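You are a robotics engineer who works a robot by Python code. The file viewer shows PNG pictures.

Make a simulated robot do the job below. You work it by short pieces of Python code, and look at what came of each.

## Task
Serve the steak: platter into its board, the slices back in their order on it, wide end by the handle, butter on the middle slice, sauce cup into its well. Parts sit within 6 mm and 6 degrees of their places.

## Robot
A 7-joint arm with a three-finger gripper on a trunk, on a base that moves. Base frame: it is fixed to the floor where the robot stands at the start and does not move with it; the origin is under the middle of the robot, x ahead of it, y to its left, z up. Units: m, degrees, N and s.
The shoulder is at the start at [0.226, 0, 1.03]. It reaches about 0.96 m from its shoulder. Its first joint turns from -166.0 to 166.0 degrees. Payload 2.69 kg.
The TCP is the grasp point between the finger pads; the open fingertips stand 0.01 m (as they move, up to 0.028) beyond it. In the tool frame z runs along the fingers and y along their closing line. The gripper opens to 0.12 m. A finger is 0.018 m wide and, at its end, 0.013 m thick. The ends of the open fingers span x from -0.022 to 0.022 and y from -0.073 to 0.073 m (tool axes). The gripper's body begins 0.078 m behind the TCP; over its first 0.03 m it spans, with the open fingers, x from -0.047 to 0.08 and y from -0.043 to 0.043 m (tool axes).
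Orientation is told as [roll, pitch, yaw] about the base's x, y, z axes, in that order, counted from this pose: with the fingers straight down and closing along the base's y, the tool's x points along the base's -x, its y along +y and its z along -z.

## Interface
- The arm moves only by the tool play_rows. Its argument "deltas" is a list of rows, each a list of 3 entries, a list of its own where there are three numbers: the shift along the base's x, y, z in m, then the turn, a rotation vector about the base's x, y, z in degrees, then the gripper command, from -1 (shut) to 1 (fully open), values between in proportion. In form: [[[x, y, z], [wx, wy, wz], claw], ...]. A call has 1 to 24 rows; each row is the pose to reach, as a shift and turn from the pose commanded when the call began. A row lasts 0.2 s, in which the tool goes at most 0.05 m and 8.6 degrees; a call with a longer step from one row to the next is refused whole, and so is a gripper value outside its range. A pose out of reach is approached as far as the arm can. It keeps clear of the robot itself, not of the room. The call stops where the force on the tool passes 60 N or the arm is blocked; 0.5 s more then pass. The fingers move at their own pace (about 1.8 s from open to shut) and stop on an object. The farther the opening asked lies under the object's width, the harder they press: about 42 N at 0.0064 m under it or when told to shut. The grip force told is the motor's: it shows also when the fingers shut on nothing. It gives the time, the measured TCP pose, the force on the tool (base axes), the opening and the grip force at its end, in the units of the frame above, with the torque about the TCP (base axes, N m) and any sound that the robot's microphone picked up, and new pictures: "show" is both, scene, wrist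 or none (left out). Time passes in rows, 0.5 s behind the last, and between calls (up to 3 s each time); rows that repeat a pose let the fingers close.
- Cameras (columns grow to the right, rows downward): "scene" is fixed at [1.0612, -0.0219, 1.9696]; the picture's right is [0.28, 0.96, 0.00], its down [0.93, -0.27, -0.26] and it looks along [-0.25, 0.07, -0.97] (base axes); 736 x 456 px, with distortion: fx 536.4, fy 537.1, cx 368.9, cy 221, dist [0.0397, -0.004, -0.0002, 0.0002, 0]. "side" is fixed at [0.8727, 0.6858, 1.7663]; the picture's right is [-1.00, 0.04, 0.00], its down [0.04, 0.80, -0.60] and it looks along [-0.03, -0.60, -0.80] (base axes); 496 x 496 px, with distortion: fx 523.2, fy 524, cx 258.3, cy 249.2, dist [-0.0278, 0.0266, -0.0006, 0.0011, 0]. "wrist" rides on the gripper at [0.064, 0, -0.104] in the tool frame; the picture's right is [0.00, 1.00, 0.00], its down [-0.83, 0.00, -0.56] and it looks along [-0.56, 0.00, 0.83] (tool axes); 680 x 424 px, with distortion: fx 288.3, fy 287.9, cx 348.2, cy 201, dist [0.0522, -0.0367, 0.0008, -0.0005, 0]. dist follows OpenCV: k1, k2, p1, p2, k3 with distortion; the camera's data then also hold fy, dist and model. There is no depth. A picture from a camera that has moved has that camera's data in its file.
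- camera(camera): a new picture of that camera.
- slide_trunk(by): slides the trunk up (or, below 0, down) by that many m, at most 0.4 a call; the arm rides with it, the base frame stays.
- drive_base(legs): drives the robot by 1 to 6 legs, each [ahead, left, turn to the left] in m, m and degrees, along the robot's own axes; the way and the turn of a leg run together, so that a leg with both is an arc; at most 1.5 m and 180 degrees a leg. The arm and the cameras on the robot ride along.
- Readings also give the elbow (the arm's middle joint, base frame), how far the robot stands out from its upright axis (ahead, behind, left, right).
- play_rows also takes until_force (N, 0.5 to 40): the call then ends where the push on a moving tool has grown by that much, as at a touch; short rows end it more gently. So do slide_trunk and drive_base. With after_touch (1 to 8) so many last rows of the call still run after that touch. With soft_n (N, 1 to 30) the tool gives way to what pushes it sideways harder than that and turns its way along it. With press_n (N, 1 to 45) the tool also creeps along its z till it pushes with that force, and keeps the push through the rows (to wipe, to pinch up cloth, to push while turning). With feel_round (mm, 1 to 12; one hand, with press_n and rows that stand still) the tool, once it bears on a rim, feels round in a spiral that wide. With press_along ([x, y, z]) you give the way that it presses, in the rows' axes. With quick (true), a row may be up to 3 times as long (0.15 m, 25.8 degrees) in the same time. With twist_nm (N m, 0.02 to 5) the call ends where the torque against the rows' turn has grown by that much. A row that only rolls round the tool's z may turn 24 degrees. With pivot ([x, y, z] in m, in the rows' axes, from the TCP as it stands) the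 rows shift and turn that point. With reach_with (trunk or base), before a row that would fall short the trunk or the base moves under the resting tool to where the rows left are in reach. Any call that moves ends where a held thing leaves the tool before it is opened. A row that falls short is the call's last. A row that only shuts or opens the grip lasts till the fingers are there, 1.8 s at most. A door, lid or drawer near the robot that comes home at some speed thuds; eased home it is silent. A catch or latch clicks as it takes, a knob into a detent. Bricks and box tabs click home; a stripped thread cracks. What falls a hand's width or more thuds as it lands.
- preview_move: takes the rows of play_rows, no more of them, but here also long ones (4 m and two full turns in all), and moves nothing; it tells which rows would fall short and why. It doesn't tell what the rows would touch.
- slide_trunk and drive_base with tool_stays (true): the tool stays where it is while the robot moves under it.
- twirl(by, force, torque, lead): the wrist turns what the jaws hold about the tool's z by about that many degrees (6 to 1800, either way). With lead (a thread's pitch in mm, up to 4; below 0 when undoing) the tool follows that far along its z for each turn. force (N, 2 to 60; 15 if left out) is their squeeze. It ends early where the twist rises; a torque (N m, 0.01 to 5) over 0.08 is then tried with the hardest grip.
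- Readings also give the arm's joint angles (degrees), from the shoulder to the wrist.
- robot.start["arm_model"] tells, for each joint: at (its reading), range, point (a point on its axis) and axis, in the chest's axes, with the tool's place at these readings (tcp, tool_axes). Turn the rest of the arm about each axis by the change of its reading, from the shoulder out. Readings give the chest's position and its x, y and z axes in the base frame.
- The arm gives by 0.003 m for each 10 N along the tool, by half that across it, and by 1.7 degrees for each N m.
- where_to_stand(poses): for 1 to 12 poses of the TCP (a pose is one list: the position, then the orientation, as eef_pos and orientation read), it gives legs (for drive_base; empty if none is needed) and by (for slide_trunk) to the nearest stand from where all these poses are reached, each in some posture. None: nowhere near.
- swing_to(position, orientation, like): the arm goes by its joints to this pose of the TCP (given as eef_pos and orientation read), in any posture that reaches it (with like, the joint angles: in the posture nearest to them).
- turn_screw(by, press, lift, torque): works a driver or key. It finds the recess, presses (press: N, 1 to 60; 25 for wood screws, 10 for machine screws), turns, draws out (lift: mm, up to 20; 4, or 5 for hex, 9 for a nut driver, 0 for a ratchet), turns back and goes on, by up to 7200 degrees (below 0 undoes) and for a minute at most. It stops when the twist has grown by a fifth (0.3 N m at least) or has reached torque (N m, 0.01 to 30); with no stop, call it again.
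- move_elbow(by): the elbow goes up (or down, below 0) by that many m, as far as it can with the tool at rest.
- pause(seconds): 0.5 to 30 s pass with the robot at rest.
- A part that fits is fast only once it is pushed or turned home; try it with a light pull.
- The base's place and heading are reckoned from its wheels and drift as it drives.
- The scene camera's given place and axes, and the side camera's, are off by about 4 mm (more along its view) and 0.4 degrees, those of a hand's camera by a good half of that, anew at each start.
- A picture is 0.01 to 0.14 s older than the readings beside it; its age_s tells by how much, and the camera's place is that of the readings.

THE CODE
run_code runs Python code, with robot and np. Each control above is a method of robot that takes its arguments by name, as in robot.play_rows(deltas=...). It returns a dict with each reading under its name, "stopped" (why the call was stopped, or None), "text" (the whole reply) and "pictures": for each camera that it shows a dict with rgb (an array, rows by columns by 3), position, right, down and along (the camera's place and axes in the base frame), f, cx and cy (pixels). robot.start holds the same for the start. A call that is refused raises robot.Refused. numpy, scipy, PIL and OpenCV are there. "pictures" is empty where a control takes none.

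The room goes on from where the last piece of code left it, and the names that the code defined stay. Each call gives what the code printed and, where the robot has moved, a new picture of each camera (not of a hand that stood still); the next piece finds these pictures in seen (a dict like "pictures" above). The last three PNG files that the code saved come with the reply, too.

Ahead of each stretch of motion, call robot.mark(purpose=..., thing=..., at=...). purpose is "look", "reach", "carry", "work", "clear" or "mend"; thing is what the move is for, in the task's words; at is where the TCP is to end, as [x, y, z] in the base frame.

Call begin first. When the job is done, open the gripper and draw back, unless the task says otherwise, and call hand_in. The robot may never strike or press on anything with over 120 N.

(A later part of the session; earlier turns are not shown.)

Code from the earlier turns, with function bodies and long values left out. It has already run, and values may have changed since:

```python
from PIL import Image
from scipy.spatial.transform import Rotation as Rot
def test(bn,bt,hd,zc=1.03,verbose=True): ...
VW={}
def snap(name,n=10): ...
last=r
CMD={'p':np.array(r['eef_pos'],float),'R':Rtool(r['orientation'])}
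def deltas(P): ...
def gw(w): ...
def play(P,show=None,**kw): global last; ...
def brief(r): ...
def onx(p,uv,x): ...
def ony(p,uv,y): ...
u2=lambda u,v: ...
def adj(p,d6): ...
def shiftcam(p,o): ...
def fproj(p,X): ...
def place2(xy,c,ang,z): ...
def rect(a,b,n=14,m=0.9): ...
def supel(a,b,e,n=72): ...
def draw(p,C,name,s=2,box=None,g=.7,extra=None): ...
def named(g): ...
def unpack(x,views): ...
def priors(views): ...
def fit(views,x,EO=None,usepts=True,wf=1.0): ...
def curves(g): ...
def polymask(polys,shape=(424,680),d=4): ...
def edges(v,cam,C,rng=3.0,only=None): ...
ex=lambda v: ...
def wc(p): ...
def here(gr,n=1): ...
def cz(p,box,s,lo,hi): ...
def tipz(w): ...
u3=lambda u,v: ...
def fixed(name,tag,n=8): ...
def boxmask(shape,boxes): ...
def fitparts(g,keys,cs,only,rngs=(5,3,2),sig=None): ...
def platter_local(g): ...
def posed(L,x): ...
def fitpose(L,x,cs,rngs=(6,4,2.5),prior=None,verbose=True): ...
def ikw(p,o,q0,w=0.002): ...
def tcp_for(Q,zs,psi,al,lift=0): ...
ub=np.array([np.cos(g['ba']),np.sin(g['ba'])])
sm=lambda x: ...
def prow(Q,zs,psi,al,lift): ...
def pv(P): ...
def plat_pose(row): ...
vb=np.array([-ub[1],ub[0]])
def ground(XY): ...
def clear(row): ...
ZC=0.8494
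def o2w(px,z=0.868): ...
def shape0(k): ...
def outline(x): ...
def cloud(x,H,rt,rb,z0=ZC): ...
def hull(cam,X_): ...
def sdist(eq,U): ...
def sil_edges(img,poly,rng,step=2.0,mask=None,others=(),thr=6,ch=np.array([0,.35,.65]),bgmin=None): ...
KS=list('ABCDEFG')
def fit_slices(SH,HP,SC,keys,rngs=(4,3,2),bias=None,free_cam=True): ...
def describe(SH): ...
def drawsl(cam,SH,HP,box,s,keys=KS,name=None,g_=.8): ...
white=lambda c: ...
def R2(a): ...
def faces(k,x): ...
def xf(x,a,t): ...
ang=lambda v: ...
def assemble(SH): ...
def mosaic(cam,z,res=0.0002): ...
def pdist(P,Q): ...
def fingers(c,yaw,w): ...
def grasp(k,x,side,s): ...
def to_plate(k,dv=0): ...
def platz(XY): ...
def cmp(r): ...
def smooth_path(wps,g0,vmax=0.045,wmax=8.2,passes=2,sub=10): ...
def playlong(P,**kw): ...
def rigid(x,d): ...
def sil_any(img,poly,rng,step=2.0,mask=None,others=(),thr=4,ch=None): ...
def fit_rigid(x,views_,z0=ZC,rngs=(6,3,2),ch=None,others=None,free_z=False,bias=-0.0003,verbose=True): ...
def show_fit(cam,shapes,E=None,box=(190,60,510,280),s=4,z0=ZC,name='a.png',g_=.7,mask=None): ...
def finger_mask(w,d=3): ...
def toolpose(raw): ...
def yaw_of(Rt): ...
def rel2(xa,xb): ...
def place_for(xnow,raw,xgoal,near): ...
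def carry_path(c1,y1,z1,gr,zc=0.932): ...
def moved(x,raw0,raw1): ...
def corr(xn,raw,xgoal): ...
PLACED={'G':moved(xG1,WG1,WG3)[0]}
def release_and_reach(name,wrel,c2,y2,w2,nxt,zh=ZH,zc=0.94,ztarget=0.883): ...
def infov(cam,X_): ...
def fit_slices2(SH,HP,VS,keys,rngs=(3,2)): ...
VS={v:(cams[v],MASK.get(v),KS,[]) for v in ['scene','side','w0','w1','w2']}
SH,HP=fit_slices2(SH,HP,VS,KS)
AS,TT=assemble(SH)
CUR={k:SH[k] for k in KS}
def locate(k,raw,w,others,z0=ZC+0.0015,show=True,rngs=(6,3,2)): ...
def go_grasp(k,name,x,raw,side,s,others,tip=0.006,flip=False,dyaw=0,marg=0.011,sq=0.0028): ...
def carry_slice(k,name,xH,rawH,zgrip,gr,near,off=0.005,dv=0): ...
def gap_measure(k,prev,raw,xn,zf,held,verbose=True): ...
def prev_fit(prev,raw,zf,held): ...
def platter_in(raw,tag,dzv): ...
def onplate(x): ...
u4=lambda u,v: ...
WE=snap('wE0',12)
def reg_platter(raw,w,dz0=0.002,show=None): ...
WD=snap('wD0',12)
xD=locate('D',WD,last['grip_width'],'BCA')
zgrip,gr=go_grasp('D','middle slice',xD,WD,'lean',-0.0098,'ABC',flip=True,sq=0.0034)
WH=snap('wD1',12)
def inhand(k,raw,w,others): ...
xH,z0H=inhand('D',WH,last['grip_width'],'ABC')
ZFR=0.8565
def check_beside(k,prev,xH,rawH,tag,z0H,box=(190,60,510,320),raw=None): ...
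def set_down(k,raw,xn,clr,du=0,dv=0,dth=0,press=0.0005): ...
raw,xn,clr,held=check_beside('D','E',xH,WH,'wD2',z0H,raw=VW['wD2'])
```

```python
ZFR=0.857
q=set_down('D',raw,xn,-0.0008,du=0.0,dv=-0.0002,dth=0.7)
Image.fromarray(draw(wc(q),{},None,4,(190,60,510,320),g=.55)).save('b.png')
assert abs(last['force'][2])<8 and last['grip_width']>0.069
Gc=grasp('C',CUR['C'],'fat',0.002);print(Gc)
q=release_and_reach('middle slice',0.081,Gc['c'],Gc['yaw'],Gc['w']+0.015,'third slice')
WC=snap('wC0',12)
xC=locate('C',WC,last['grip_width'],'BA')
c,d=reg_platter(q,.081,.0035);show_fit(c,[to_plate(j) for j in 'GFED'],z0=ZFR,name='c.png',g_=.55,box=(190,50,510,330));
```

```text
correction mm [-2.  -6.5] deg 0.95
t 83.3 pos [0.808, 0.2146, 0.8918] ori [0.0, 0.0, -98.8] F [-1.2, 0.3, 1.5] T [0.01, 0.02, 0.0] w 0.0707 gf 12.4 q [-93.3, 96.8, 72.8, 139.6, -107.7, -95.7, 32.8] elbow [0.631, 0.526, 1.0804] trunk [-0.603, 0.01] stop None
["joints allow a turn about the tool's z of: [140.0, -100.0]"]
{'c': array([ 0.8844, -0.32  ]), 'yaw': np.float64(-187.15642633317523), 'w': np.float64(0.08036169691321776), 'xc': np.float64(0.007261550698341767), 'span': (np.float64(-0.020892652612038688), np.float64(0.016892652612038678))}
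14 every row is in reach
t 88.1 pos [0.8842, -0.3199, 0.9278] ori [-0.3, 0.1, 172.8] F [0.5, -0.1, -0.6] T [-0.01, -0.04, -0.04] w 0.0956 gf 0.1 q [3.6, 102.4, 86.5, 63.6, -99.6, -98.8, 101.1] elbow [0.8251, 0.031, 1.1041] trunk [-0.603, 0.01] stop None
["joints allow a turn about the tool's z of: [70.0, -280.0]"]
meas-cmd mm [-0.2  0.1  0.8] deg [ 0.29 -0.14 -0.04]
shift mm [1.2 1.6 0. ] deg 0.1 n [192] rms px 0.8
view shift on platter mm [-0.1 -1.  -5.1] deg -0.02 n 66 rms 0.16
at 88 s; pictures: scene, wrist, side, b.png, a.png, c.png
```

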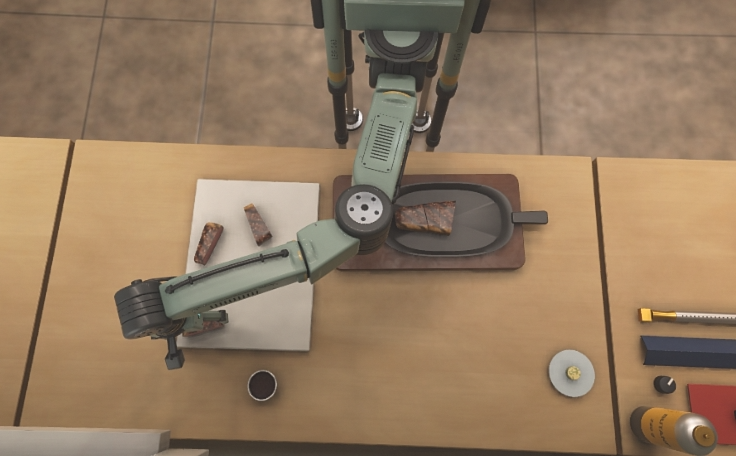

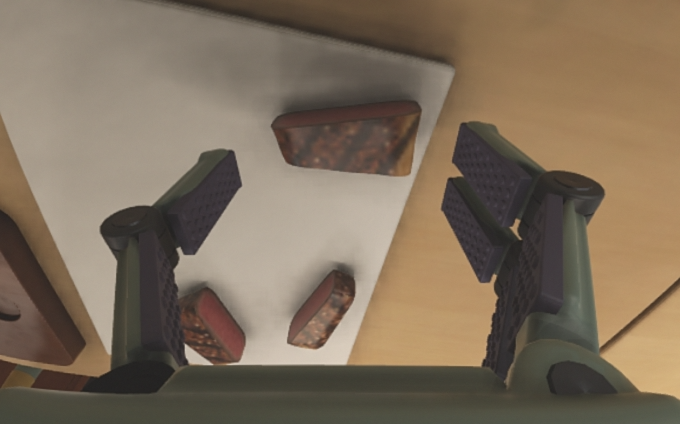

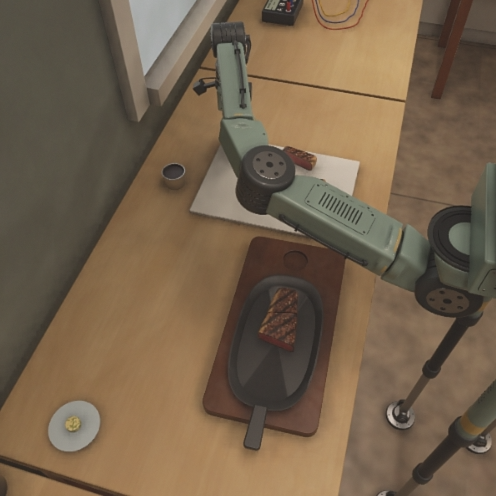

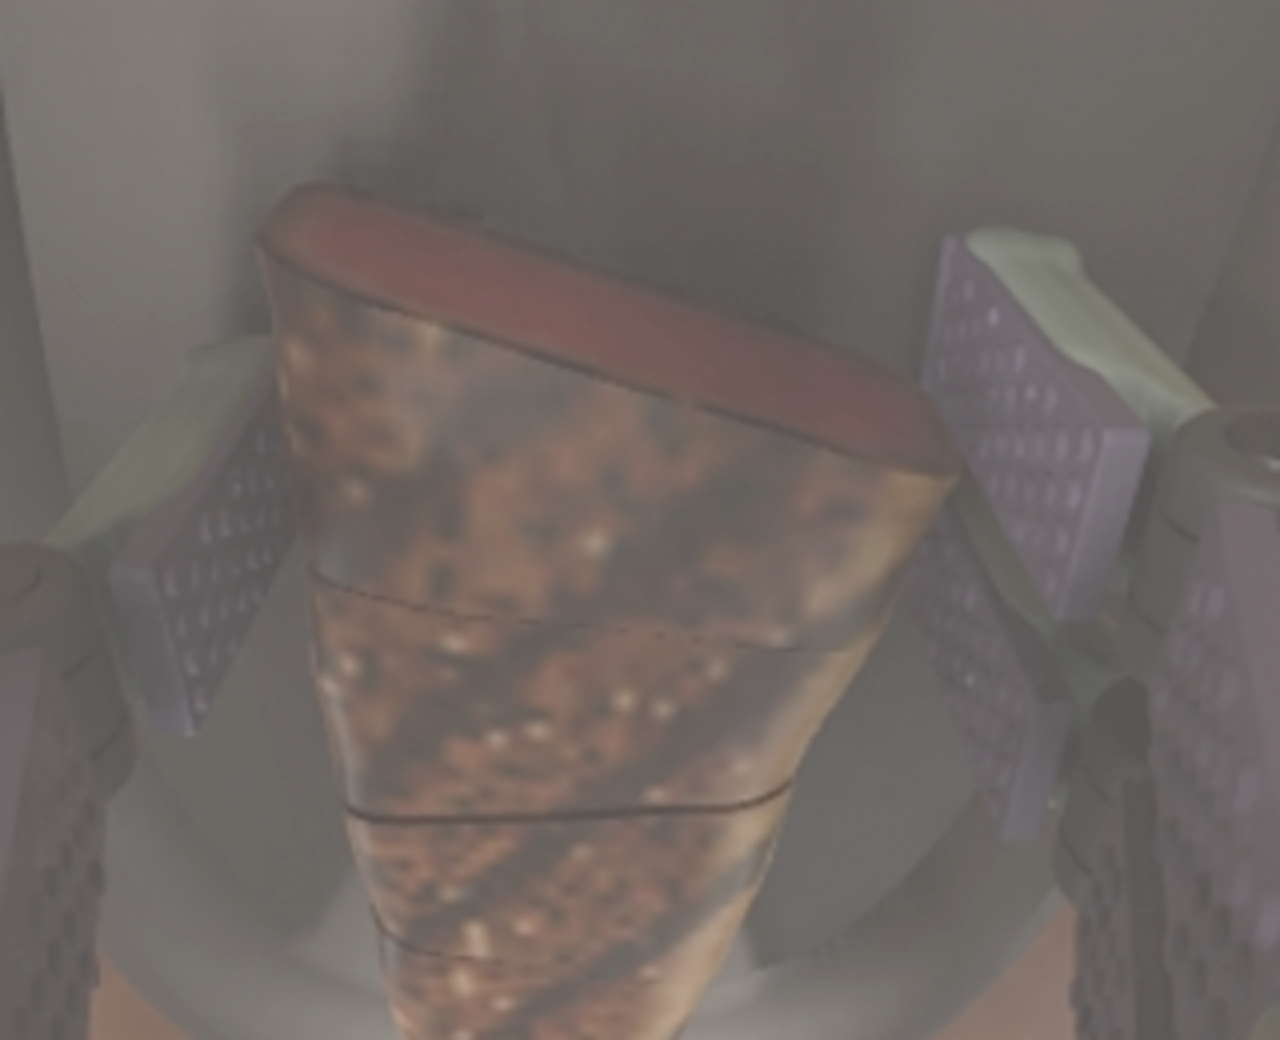

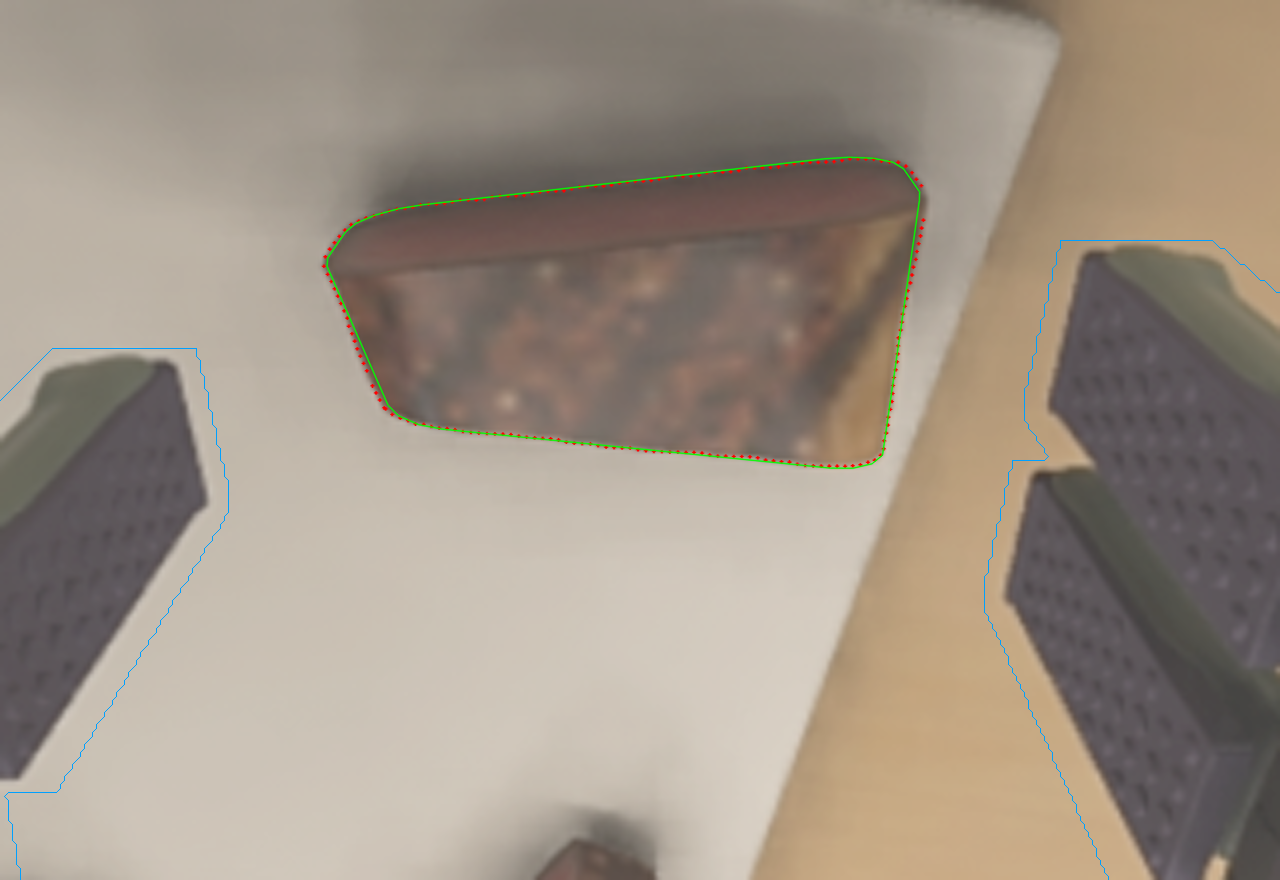

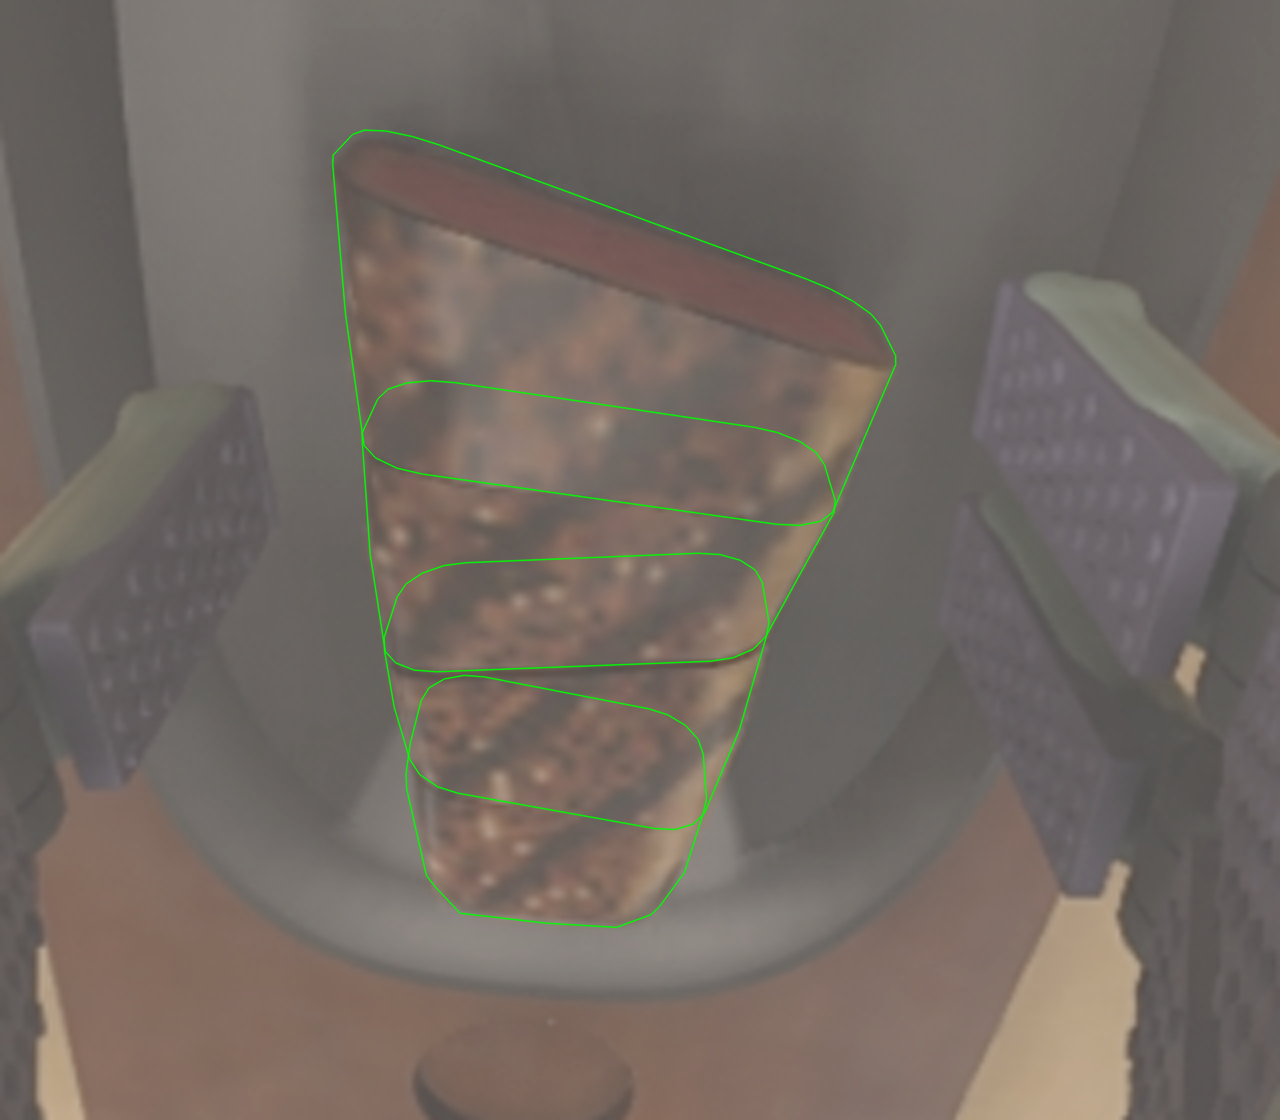

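```python
VS['wE0']=(wc(WE),finger_mask(0.0801),'ABCDE',[]);VS['wD0']=(wc(WD),finger_mask(0.0856),'ABCD',[]);VS['wC0']=(wc(WC),finger_mask(0.0956),'ABC',[])
VS['wE1']=(wc(VW['wE1']),finger_mask(0.0658),'ABCDE',[]);VS['wD1']=(wc(VW['wD1']),finger_mask(0.0707),'ABCD',[])
HPk=HP.copy();AS_prev=dict(AS)
SH2,HP2=fit_slices2(SH,HP,VS,list('ABCDE'));describe(SH2)
for k in 'ABC': SH[k]=SH2[k];CUR[k]=SH2[k]
for p_,k in zip('DCB','CBA'):
    F0,L0=faces(p_,AS[p_])[0];F1,L1=faces(k,SH[k])[1];a=ang(F0-L0)-ang(F1-L1);AS[k]=xf(SH[k],a,(F0+L0)/2-R2(a)@((F1+L1)/2))
for k in KS[:-1]:
    F,L=faces(k,AS[k])[1];print(k,'cut mid',(F+L)/2*1e3,'angle',np.degrees(ang(F-L))+90,F*1e3,L*1e3)
print(AS['A'].reshape(-1,2)*1e3)
xC=locate('C',WC,last['grip_width'],'BA',z0=ZC+0.002,show=False);CUR['C']=xC
zgrip,gr=go_grasp('C','third slice',xC,WC,'fat',0.002,'AB',sq=0.0034)
WH=snap('wC1',12);xH,z0H=inhand('C',WH,last['grip_width'],'AB')
```

```text
HP [0.0305 0.0102 0.0105] rms 0.3943349771507498
{'scene': array([ 1.63, -0.86, -0.67, -0.1 ]), 'side': array([ 0.79,  3.17,  2.32, -0.13]), 'w0': array([-1.97,  0.31,  0.54, -0.23]), 'w1': array([ 0.15,  0.69,  0.63, -0.07]), 'w2': array([ 0.75,  1.79,  0.4 , -0.16]), 'wG0': array([-0.17,  0.05, -2.03, -0.3 ]), 'wG1': array([ 0.66, -0.42, -1.19, -0.25]), 'wF0': array([-1.26, -0.3 , -2.97, -0.14]), 'wE0': array([-0.14, -1.26, -1.09, -0.32]), 'wD0': array([ 0.61, -0.57, -2.19, -0.26]), 'wC0': array([-0.83, -1.82, -1.46, -0.2 ]), 'wE1': array([-0.65, -0.18, -2.7 , -0.08]), 'wD1': array([-0.12,  1.21, -2.15,  0.14])}
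A face 90.2
B wide face 89.1 narrow face 83.3 fat end 20.6 lean end 35.9 wedge -9.8 bulge 1.7 0.1
C wide face 82.8 narrow face 76.0 fat end 37.9 lean end 21.0 wedge 12.6 bulge -0.4 -0.8
D wide face 75.0 narrow face 67.6 fat end 22.5 lean end 36.2 wedge -10.4 bulge 0.4 0.0
E wide face 67.1 narrow face 59.8 fat end 22.5 lean end 34.4 wedge -11.6 bulge 0.8 -0.1
F wide face 59.4 narrow face 51.1 fat end 37.5 lean end 21.5 wedge 16.7 bulge 0.6 0.9
G face 50.7
A cut mid [73.6874 -0.275 ] angle -9.512721033528052 [ 66.2338 -44.7552] [81.141  44.2051]
B cut mid [45.5376 -1.8128] angle 0.3032576646875498 [ 45.7579 -43.4388] [45.3173 39.8131]
C cut mid [16.3876 -0.4475] angle -12.285123025054261 [  8.3018 -37.579 ] [24.4735 36.684 ]
D cut mid [-12.8509  -0.5164] angle -1.8107882200700374 [-13.9042 -33.8346] [-11.7975  32.8019]
E cut mid [-41.0857   0.5693] angle 10.04510720954221 [-35.9247 -28.5664] [-46.2468  29.7051]
F cut mid [-70.2679   0.185 ] angle -6.614306992516305 [-73.2132 -25.2145] [-67.3227  25.5846]
[[ 66.2338 -44.7552]
 [ 81.1719 -46.4665]
 [ 92.6166 -45.6039]
 [100.8504 -39.5106]
 [101.7474 -21.7552]
 [102.6355  14.5258]
 [102.0943  37.195 ]
 [ 98.1062  42.7919]
 [ 81.141   44.2051]]
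shift mm [ 1.1  1.7 -0. ] deg -0.2 n [199] rms px 0.29
grasp {'c': array([ 0.8873, -0.3185]), 'yaw': np.float64(-189.2537), 'w': np.float64(0.0818), 'xc': np.float64(0.0042), 'span': array([-0.0209,  0.0169])} move mm [2.7 0.5] deg -2.0 [('A', np.float64(0.1138)), ('B', np.float64(0.1435))]
t 90.4 pos [0.8858, -0.3198, 0.8795] ori [-0.2, 0.1, 170.4] F [-0.2, -1.1, 0.2] T [-0.03, 0.02, 0.0] w 0.0827 gf 22.6 q [2.3, 98.0, 88.3, 66.5, -96.6, -94.9, 102.4] elbow [0.8345, 0.0335, 1.0795] trunk [-0.603, 0.01] stop None
['mean force: [-0.17, -0.37, 0.46]', "joints allow a turn about the tool's z of: [70.0, -280.0]"]
meas-cmd mm [-1.3 -0.3  0.7] deg [ 0.18 -0.13 -0.4 ]
shift mm [-2.7  0.2 -0.8] deg -0.5 n [131] rms px 0.32
at 90 s; pictures: scene, wrist, side, b.png
```

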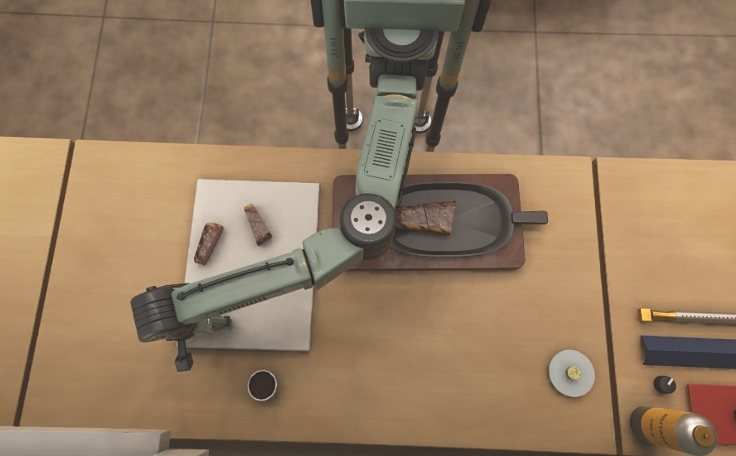

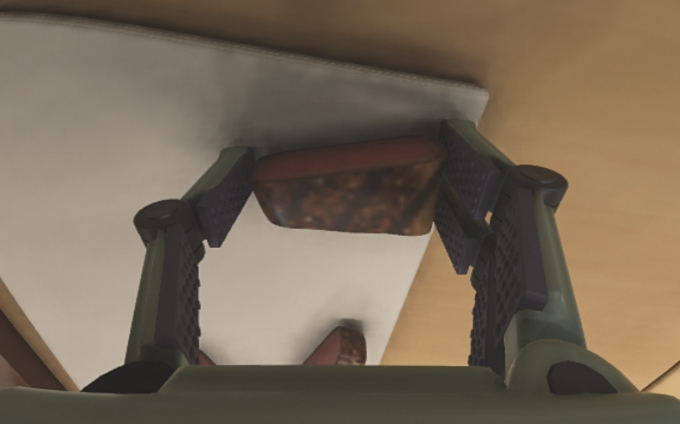

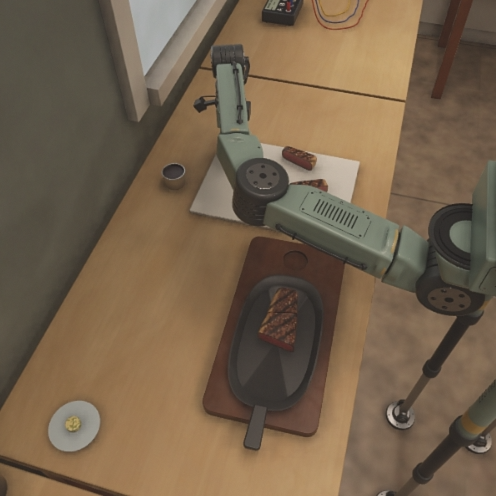

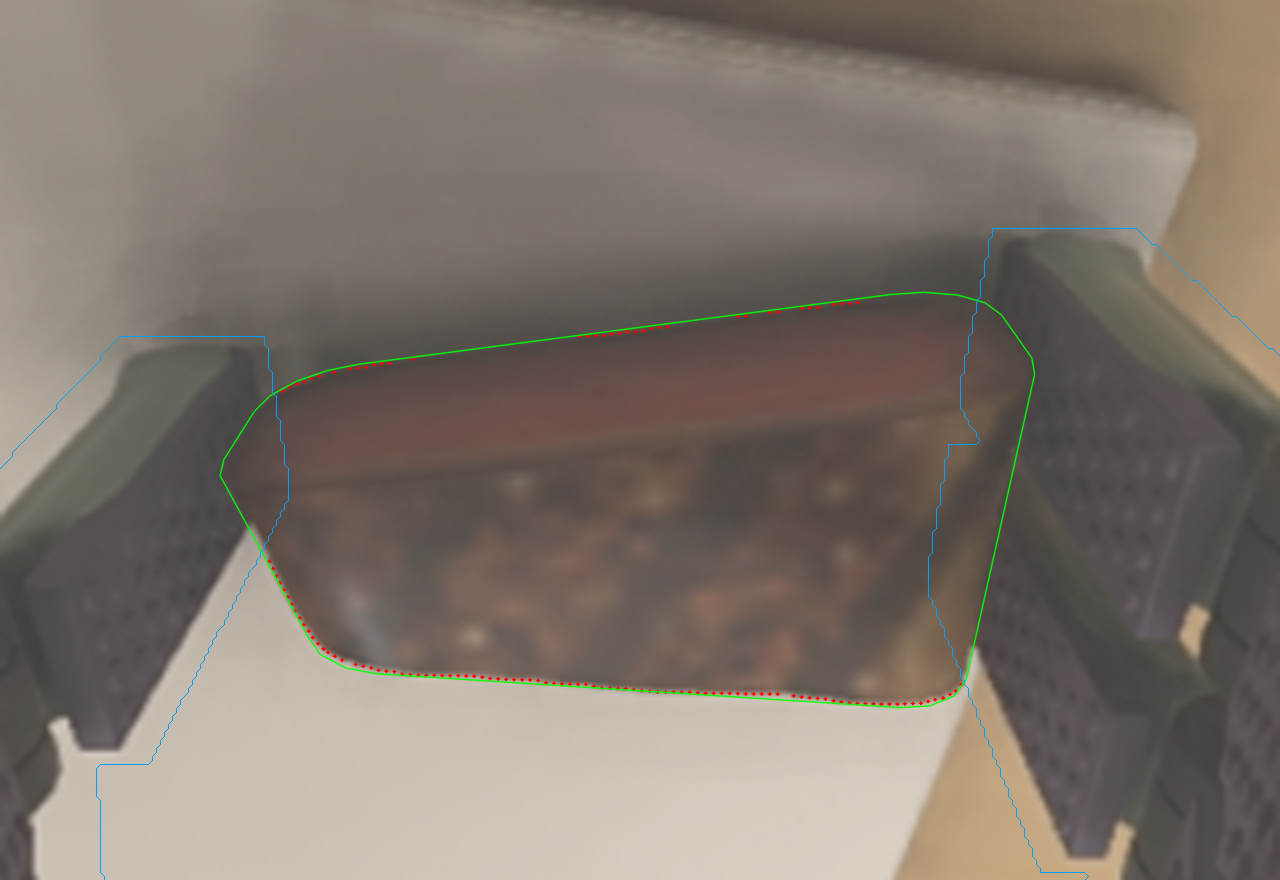

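```python
zgrip=toolpose(WH)[0][2]-z0H+0.0025;print(zgrip)
carry_slice('C','third slice',xH,WH,zgrip,gr,-113)
raw,xn,clr,held=check_beside('C','D',xH,WH,'wC2',z0H)
```

```text
0.030182951662907683
19 -113.61120829062332 every row is in reach
t 94.7 pos [0.8188, 0.2563, 0.8914] ori [-0.1, 0.4, -114.1] F [-0.3, 1.0, 0.3] T [-0.02, 0.0, -0.02] w 0.0827 gf 21.9 q [-98.5, 95.5, 73.5, 137.0, -105.8, -97.3, 55.8] elbow [0.6001, 0.5385, 1.0744] trunk [-0.608, 0.006] stop None
["joints allow a turn about the tool's z of: [120.0, -120.0]"]
meas-cmd mm [-0.5  1.4  0.7] deg [ 0.41 -0.07 -0.49]
view shift on platter mm [-1.4 -1.1 -4.8] deg -0.12 n 41 rms 0.26
over floor mm 3.1 held vs goal (platter axes, mm) [ 4.9 -0.4] deg -0.57
held edge [-0.3 -0.3 -0.1 -0.2 -0.   0.2 -0.2 -0.3 -0.7 -0.6 -0.5] 
prev edge [6.5 6.7 6.6 6.6 6.6 6.8 6.6 6.3 6.1 5.9 6.2] gap 6.7 mm, opens towards fat by -0.3 deg
at 95 s; pictures: scene, wrist, side, a.png
```

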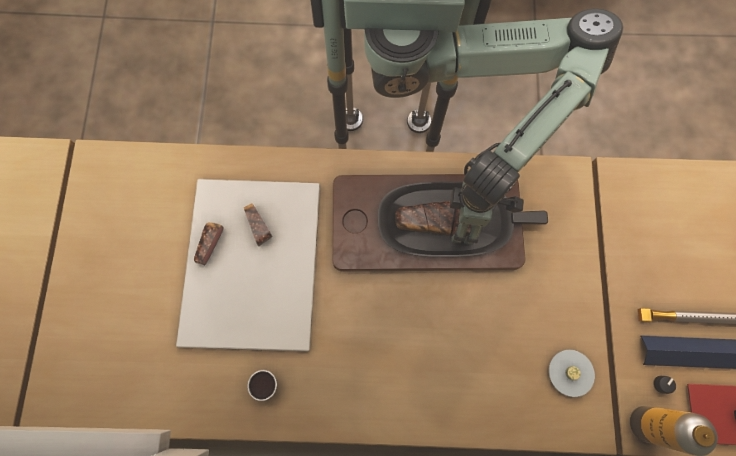

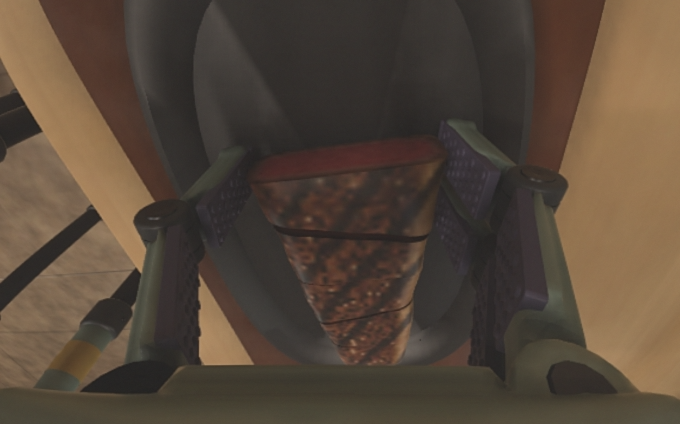

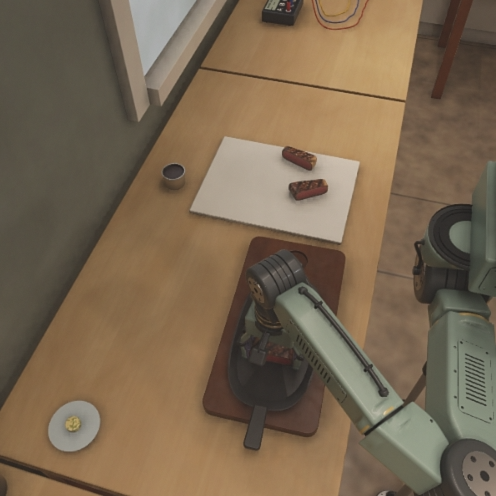

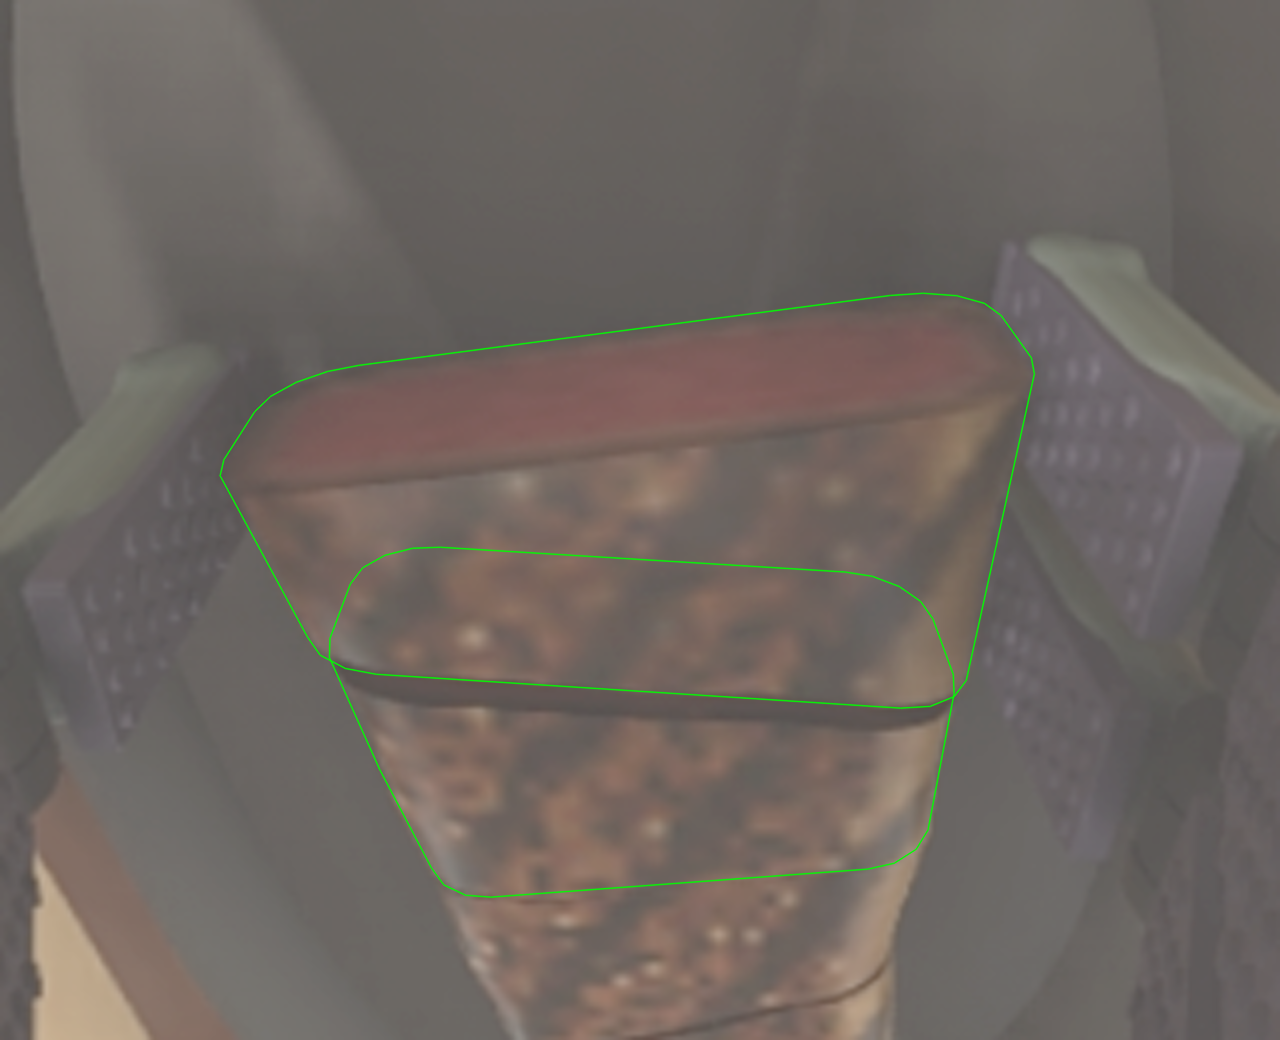

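```python
q=set_down('C',raw,xn,clr,du=-0.0012,dv=0.0002,dth=-0.1)
Image.fromarray(draw(wc(q),{},None,4,(190,60,510,320),g=.55)).save('b.png')
def tour(legs,z=0.935):
    rows=[np.r_[CMD['p'][:2],z,0,0,CMD['yaw'],0]]
    for c,y in legs:
        a=rows[-1];b=np.r_[c,z,0,0,y,0];n=max(2,int(abs(y-a[5])/60)+1)
        rows+=[a+(b-a)*i/n for i in range(1,n+1)];rows+=[np.r_[c,0.885,0,0,y,0],b]
    return np.array(rows)
for side,s,flip in (('lean',0.0005,0),('fat',0,0)):
    a=grasp('B',CUR['B'],side,s);b=grasp('B',to_plate('B'),side,s);print(side,a,b['yaw'])
    print(pv(tour([(a['c'],a['yaw']),(b['c'],b['yaw'])])))
for side in ('fat','lean'):
    a=grasp('A',CUR['A'],side,0);b=grasp('A',to_plate('A'),side,0);print(side,a,b['yaw'])
```

```text
correction mm [-2.2 -5.7] deg 0.47
t 95.5 pos [0.8172, 0.2484, 0.8889] ori [-0.1, 0.2, -113.5] F [0.3, 1.8, 2.7] T [0.03, 0.08, 0.0] w 0.0829 gf 21.8 q [-97.8, 95.9, 74.4, 137.8, -105.4, -96.3, 54.1] elbow [0.6061, 0.5361, 1.0792] trunk [-0.608, 0.006] stop None
["joints allow a turn about the tool's z of: [120.0, -120.0]"]
lean {'c': array([ 0.7098, -0.1789]), 'yaw': np.float64(-68.02624839855713), 'w': np.float64(0.08705185416265741), 'xc': np.float64(-0.006541025330075296), 'span': (np.float64(-0.018467681667023374), np.float64(0.017467681667023373))} 80.6507793143042
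every row is in reach
fat {'c': array([ 0.7071, -0.1687]), 'yaw': np.float64(-256.2627739794616), 'w': np.float64(0.08773084853575022), 'xc': np.float64(0.008857942840533923), 'span': (np.float64(-0.010291701096014608), np.float64(0.010291701096014582))} -107.58574626660052
every row is in reach
fat {'c': array([ 0.7243, -0.2752]), 'yaw': np.float64(59.27319811438869), 'w': np.float64(0.09037354617820291), 'xc': np.float64(-0.0011592138034896937), 'span': (np.float64(-0.013198197482215783), np.float64(0.01319819748221576))} -107.31668057941013
lean {'c': array([ 0.7214, -0.2793]), 'yaw': np.float64(-123.64597149666218), 'w': np.float64(0.0903560844869753), 'xc': np.float64(-0.0009542076468998183), 'span': (np.float64(-0.008512001756971145), np.float64(0.008512001756971208))} 69.76414980953908
at 96 s; pictures: scene, wrist, side, b.png
```

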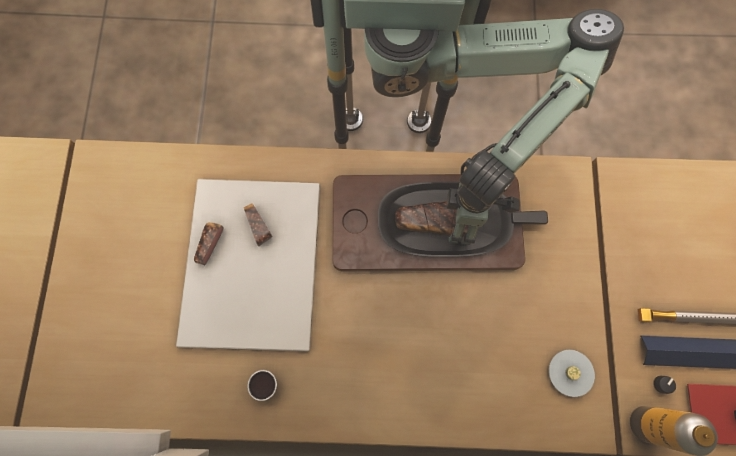

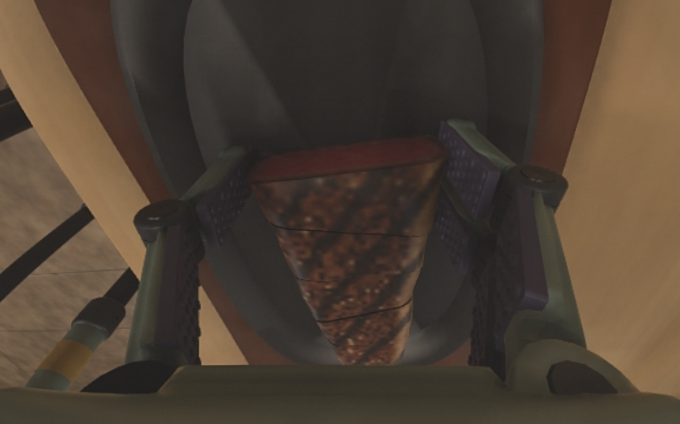

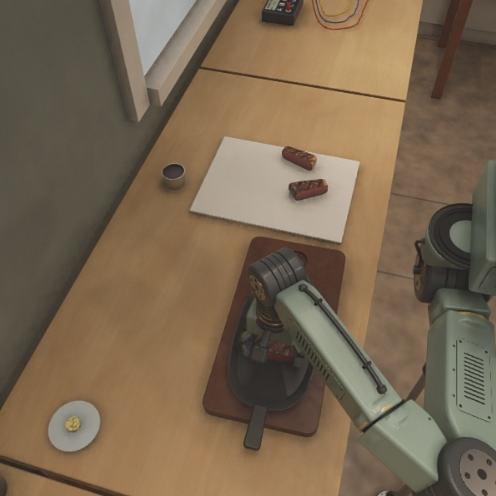

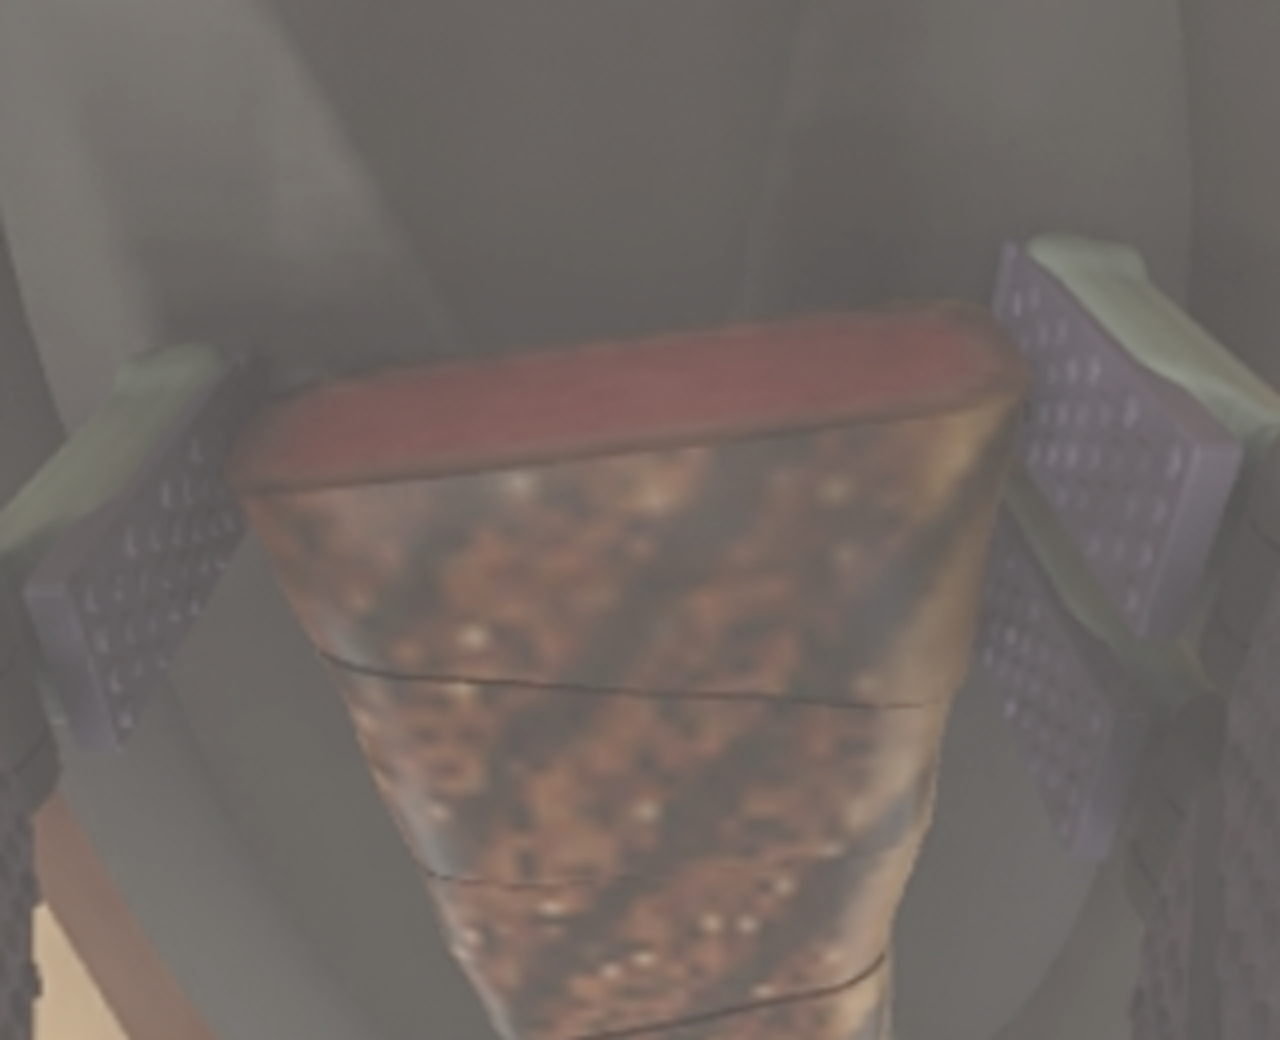

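```python
aB=grasp('B',CUR['B'],'lean',0);bB=grasp('B',to_plate('B'),'lean',0);aA=grasp('A',CUR['A'],'fat',0);bA=grasp('A',to_plate('A'),'fat',0)
T_=tour([(aB['c'],aB['yaw']),(bB['c'],bB['yaw']),(aA['c'],aA['yaw']-1),(bA['c'],bA['yaw']-1)]);print(len(T_))
t_=robot.preview_move(deltas=deltas(T_[:-6]))['text'];print(t_)
assert t_.startswith('every')
q=release_and_reach('third slice',0.093,aB['c'],aB['yaw'],aB['w']+0.014,'second slice')
WB=snap('wB0',12)
xB=locate('B',WB,last['grip_width'],'A',z0=ZC+0.002)
c,d=reg_platter(q,.093,.0035);show_fit(c,[to_plate(j) for j in 'GFEDC'],z0=ZFR,name='c.png',g_=.55,box=(190,50,510,330));
```

```text
19
every row is in reach
12 every row is in reach
t 100.0 pos [0.7084, -0.1808, 0.9258] ori [-0.1, 0.3, -68.3] F [0.5, -0.1, 0.0] T [-0.01, 0.01, -0.04] w 0.1011 gf 0.1 q [-16.7, 107.2, 80.4, 115.9, -109.9, -90.9, -50.5] elbow [0.8542, 0.149, 1.1441] trunk [-0.608, 0.006] stop None
["joints allow a turn about the tool's z of: [220.0, -120.0]"]
meas-cmd mm [-1.2 -2.4 -1.2] deg [ 0.24  0.2  -0.27]
shift mm [-0.2  0.4  0. ] deg 0.3 n [212] rms px 0.42
view shift on platter mm [-0.  -3.  -3.9] deg -0.18 n 75 rms 0.25
at 100 s; pictures: scene, wrist, side, a.png, c.png
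```

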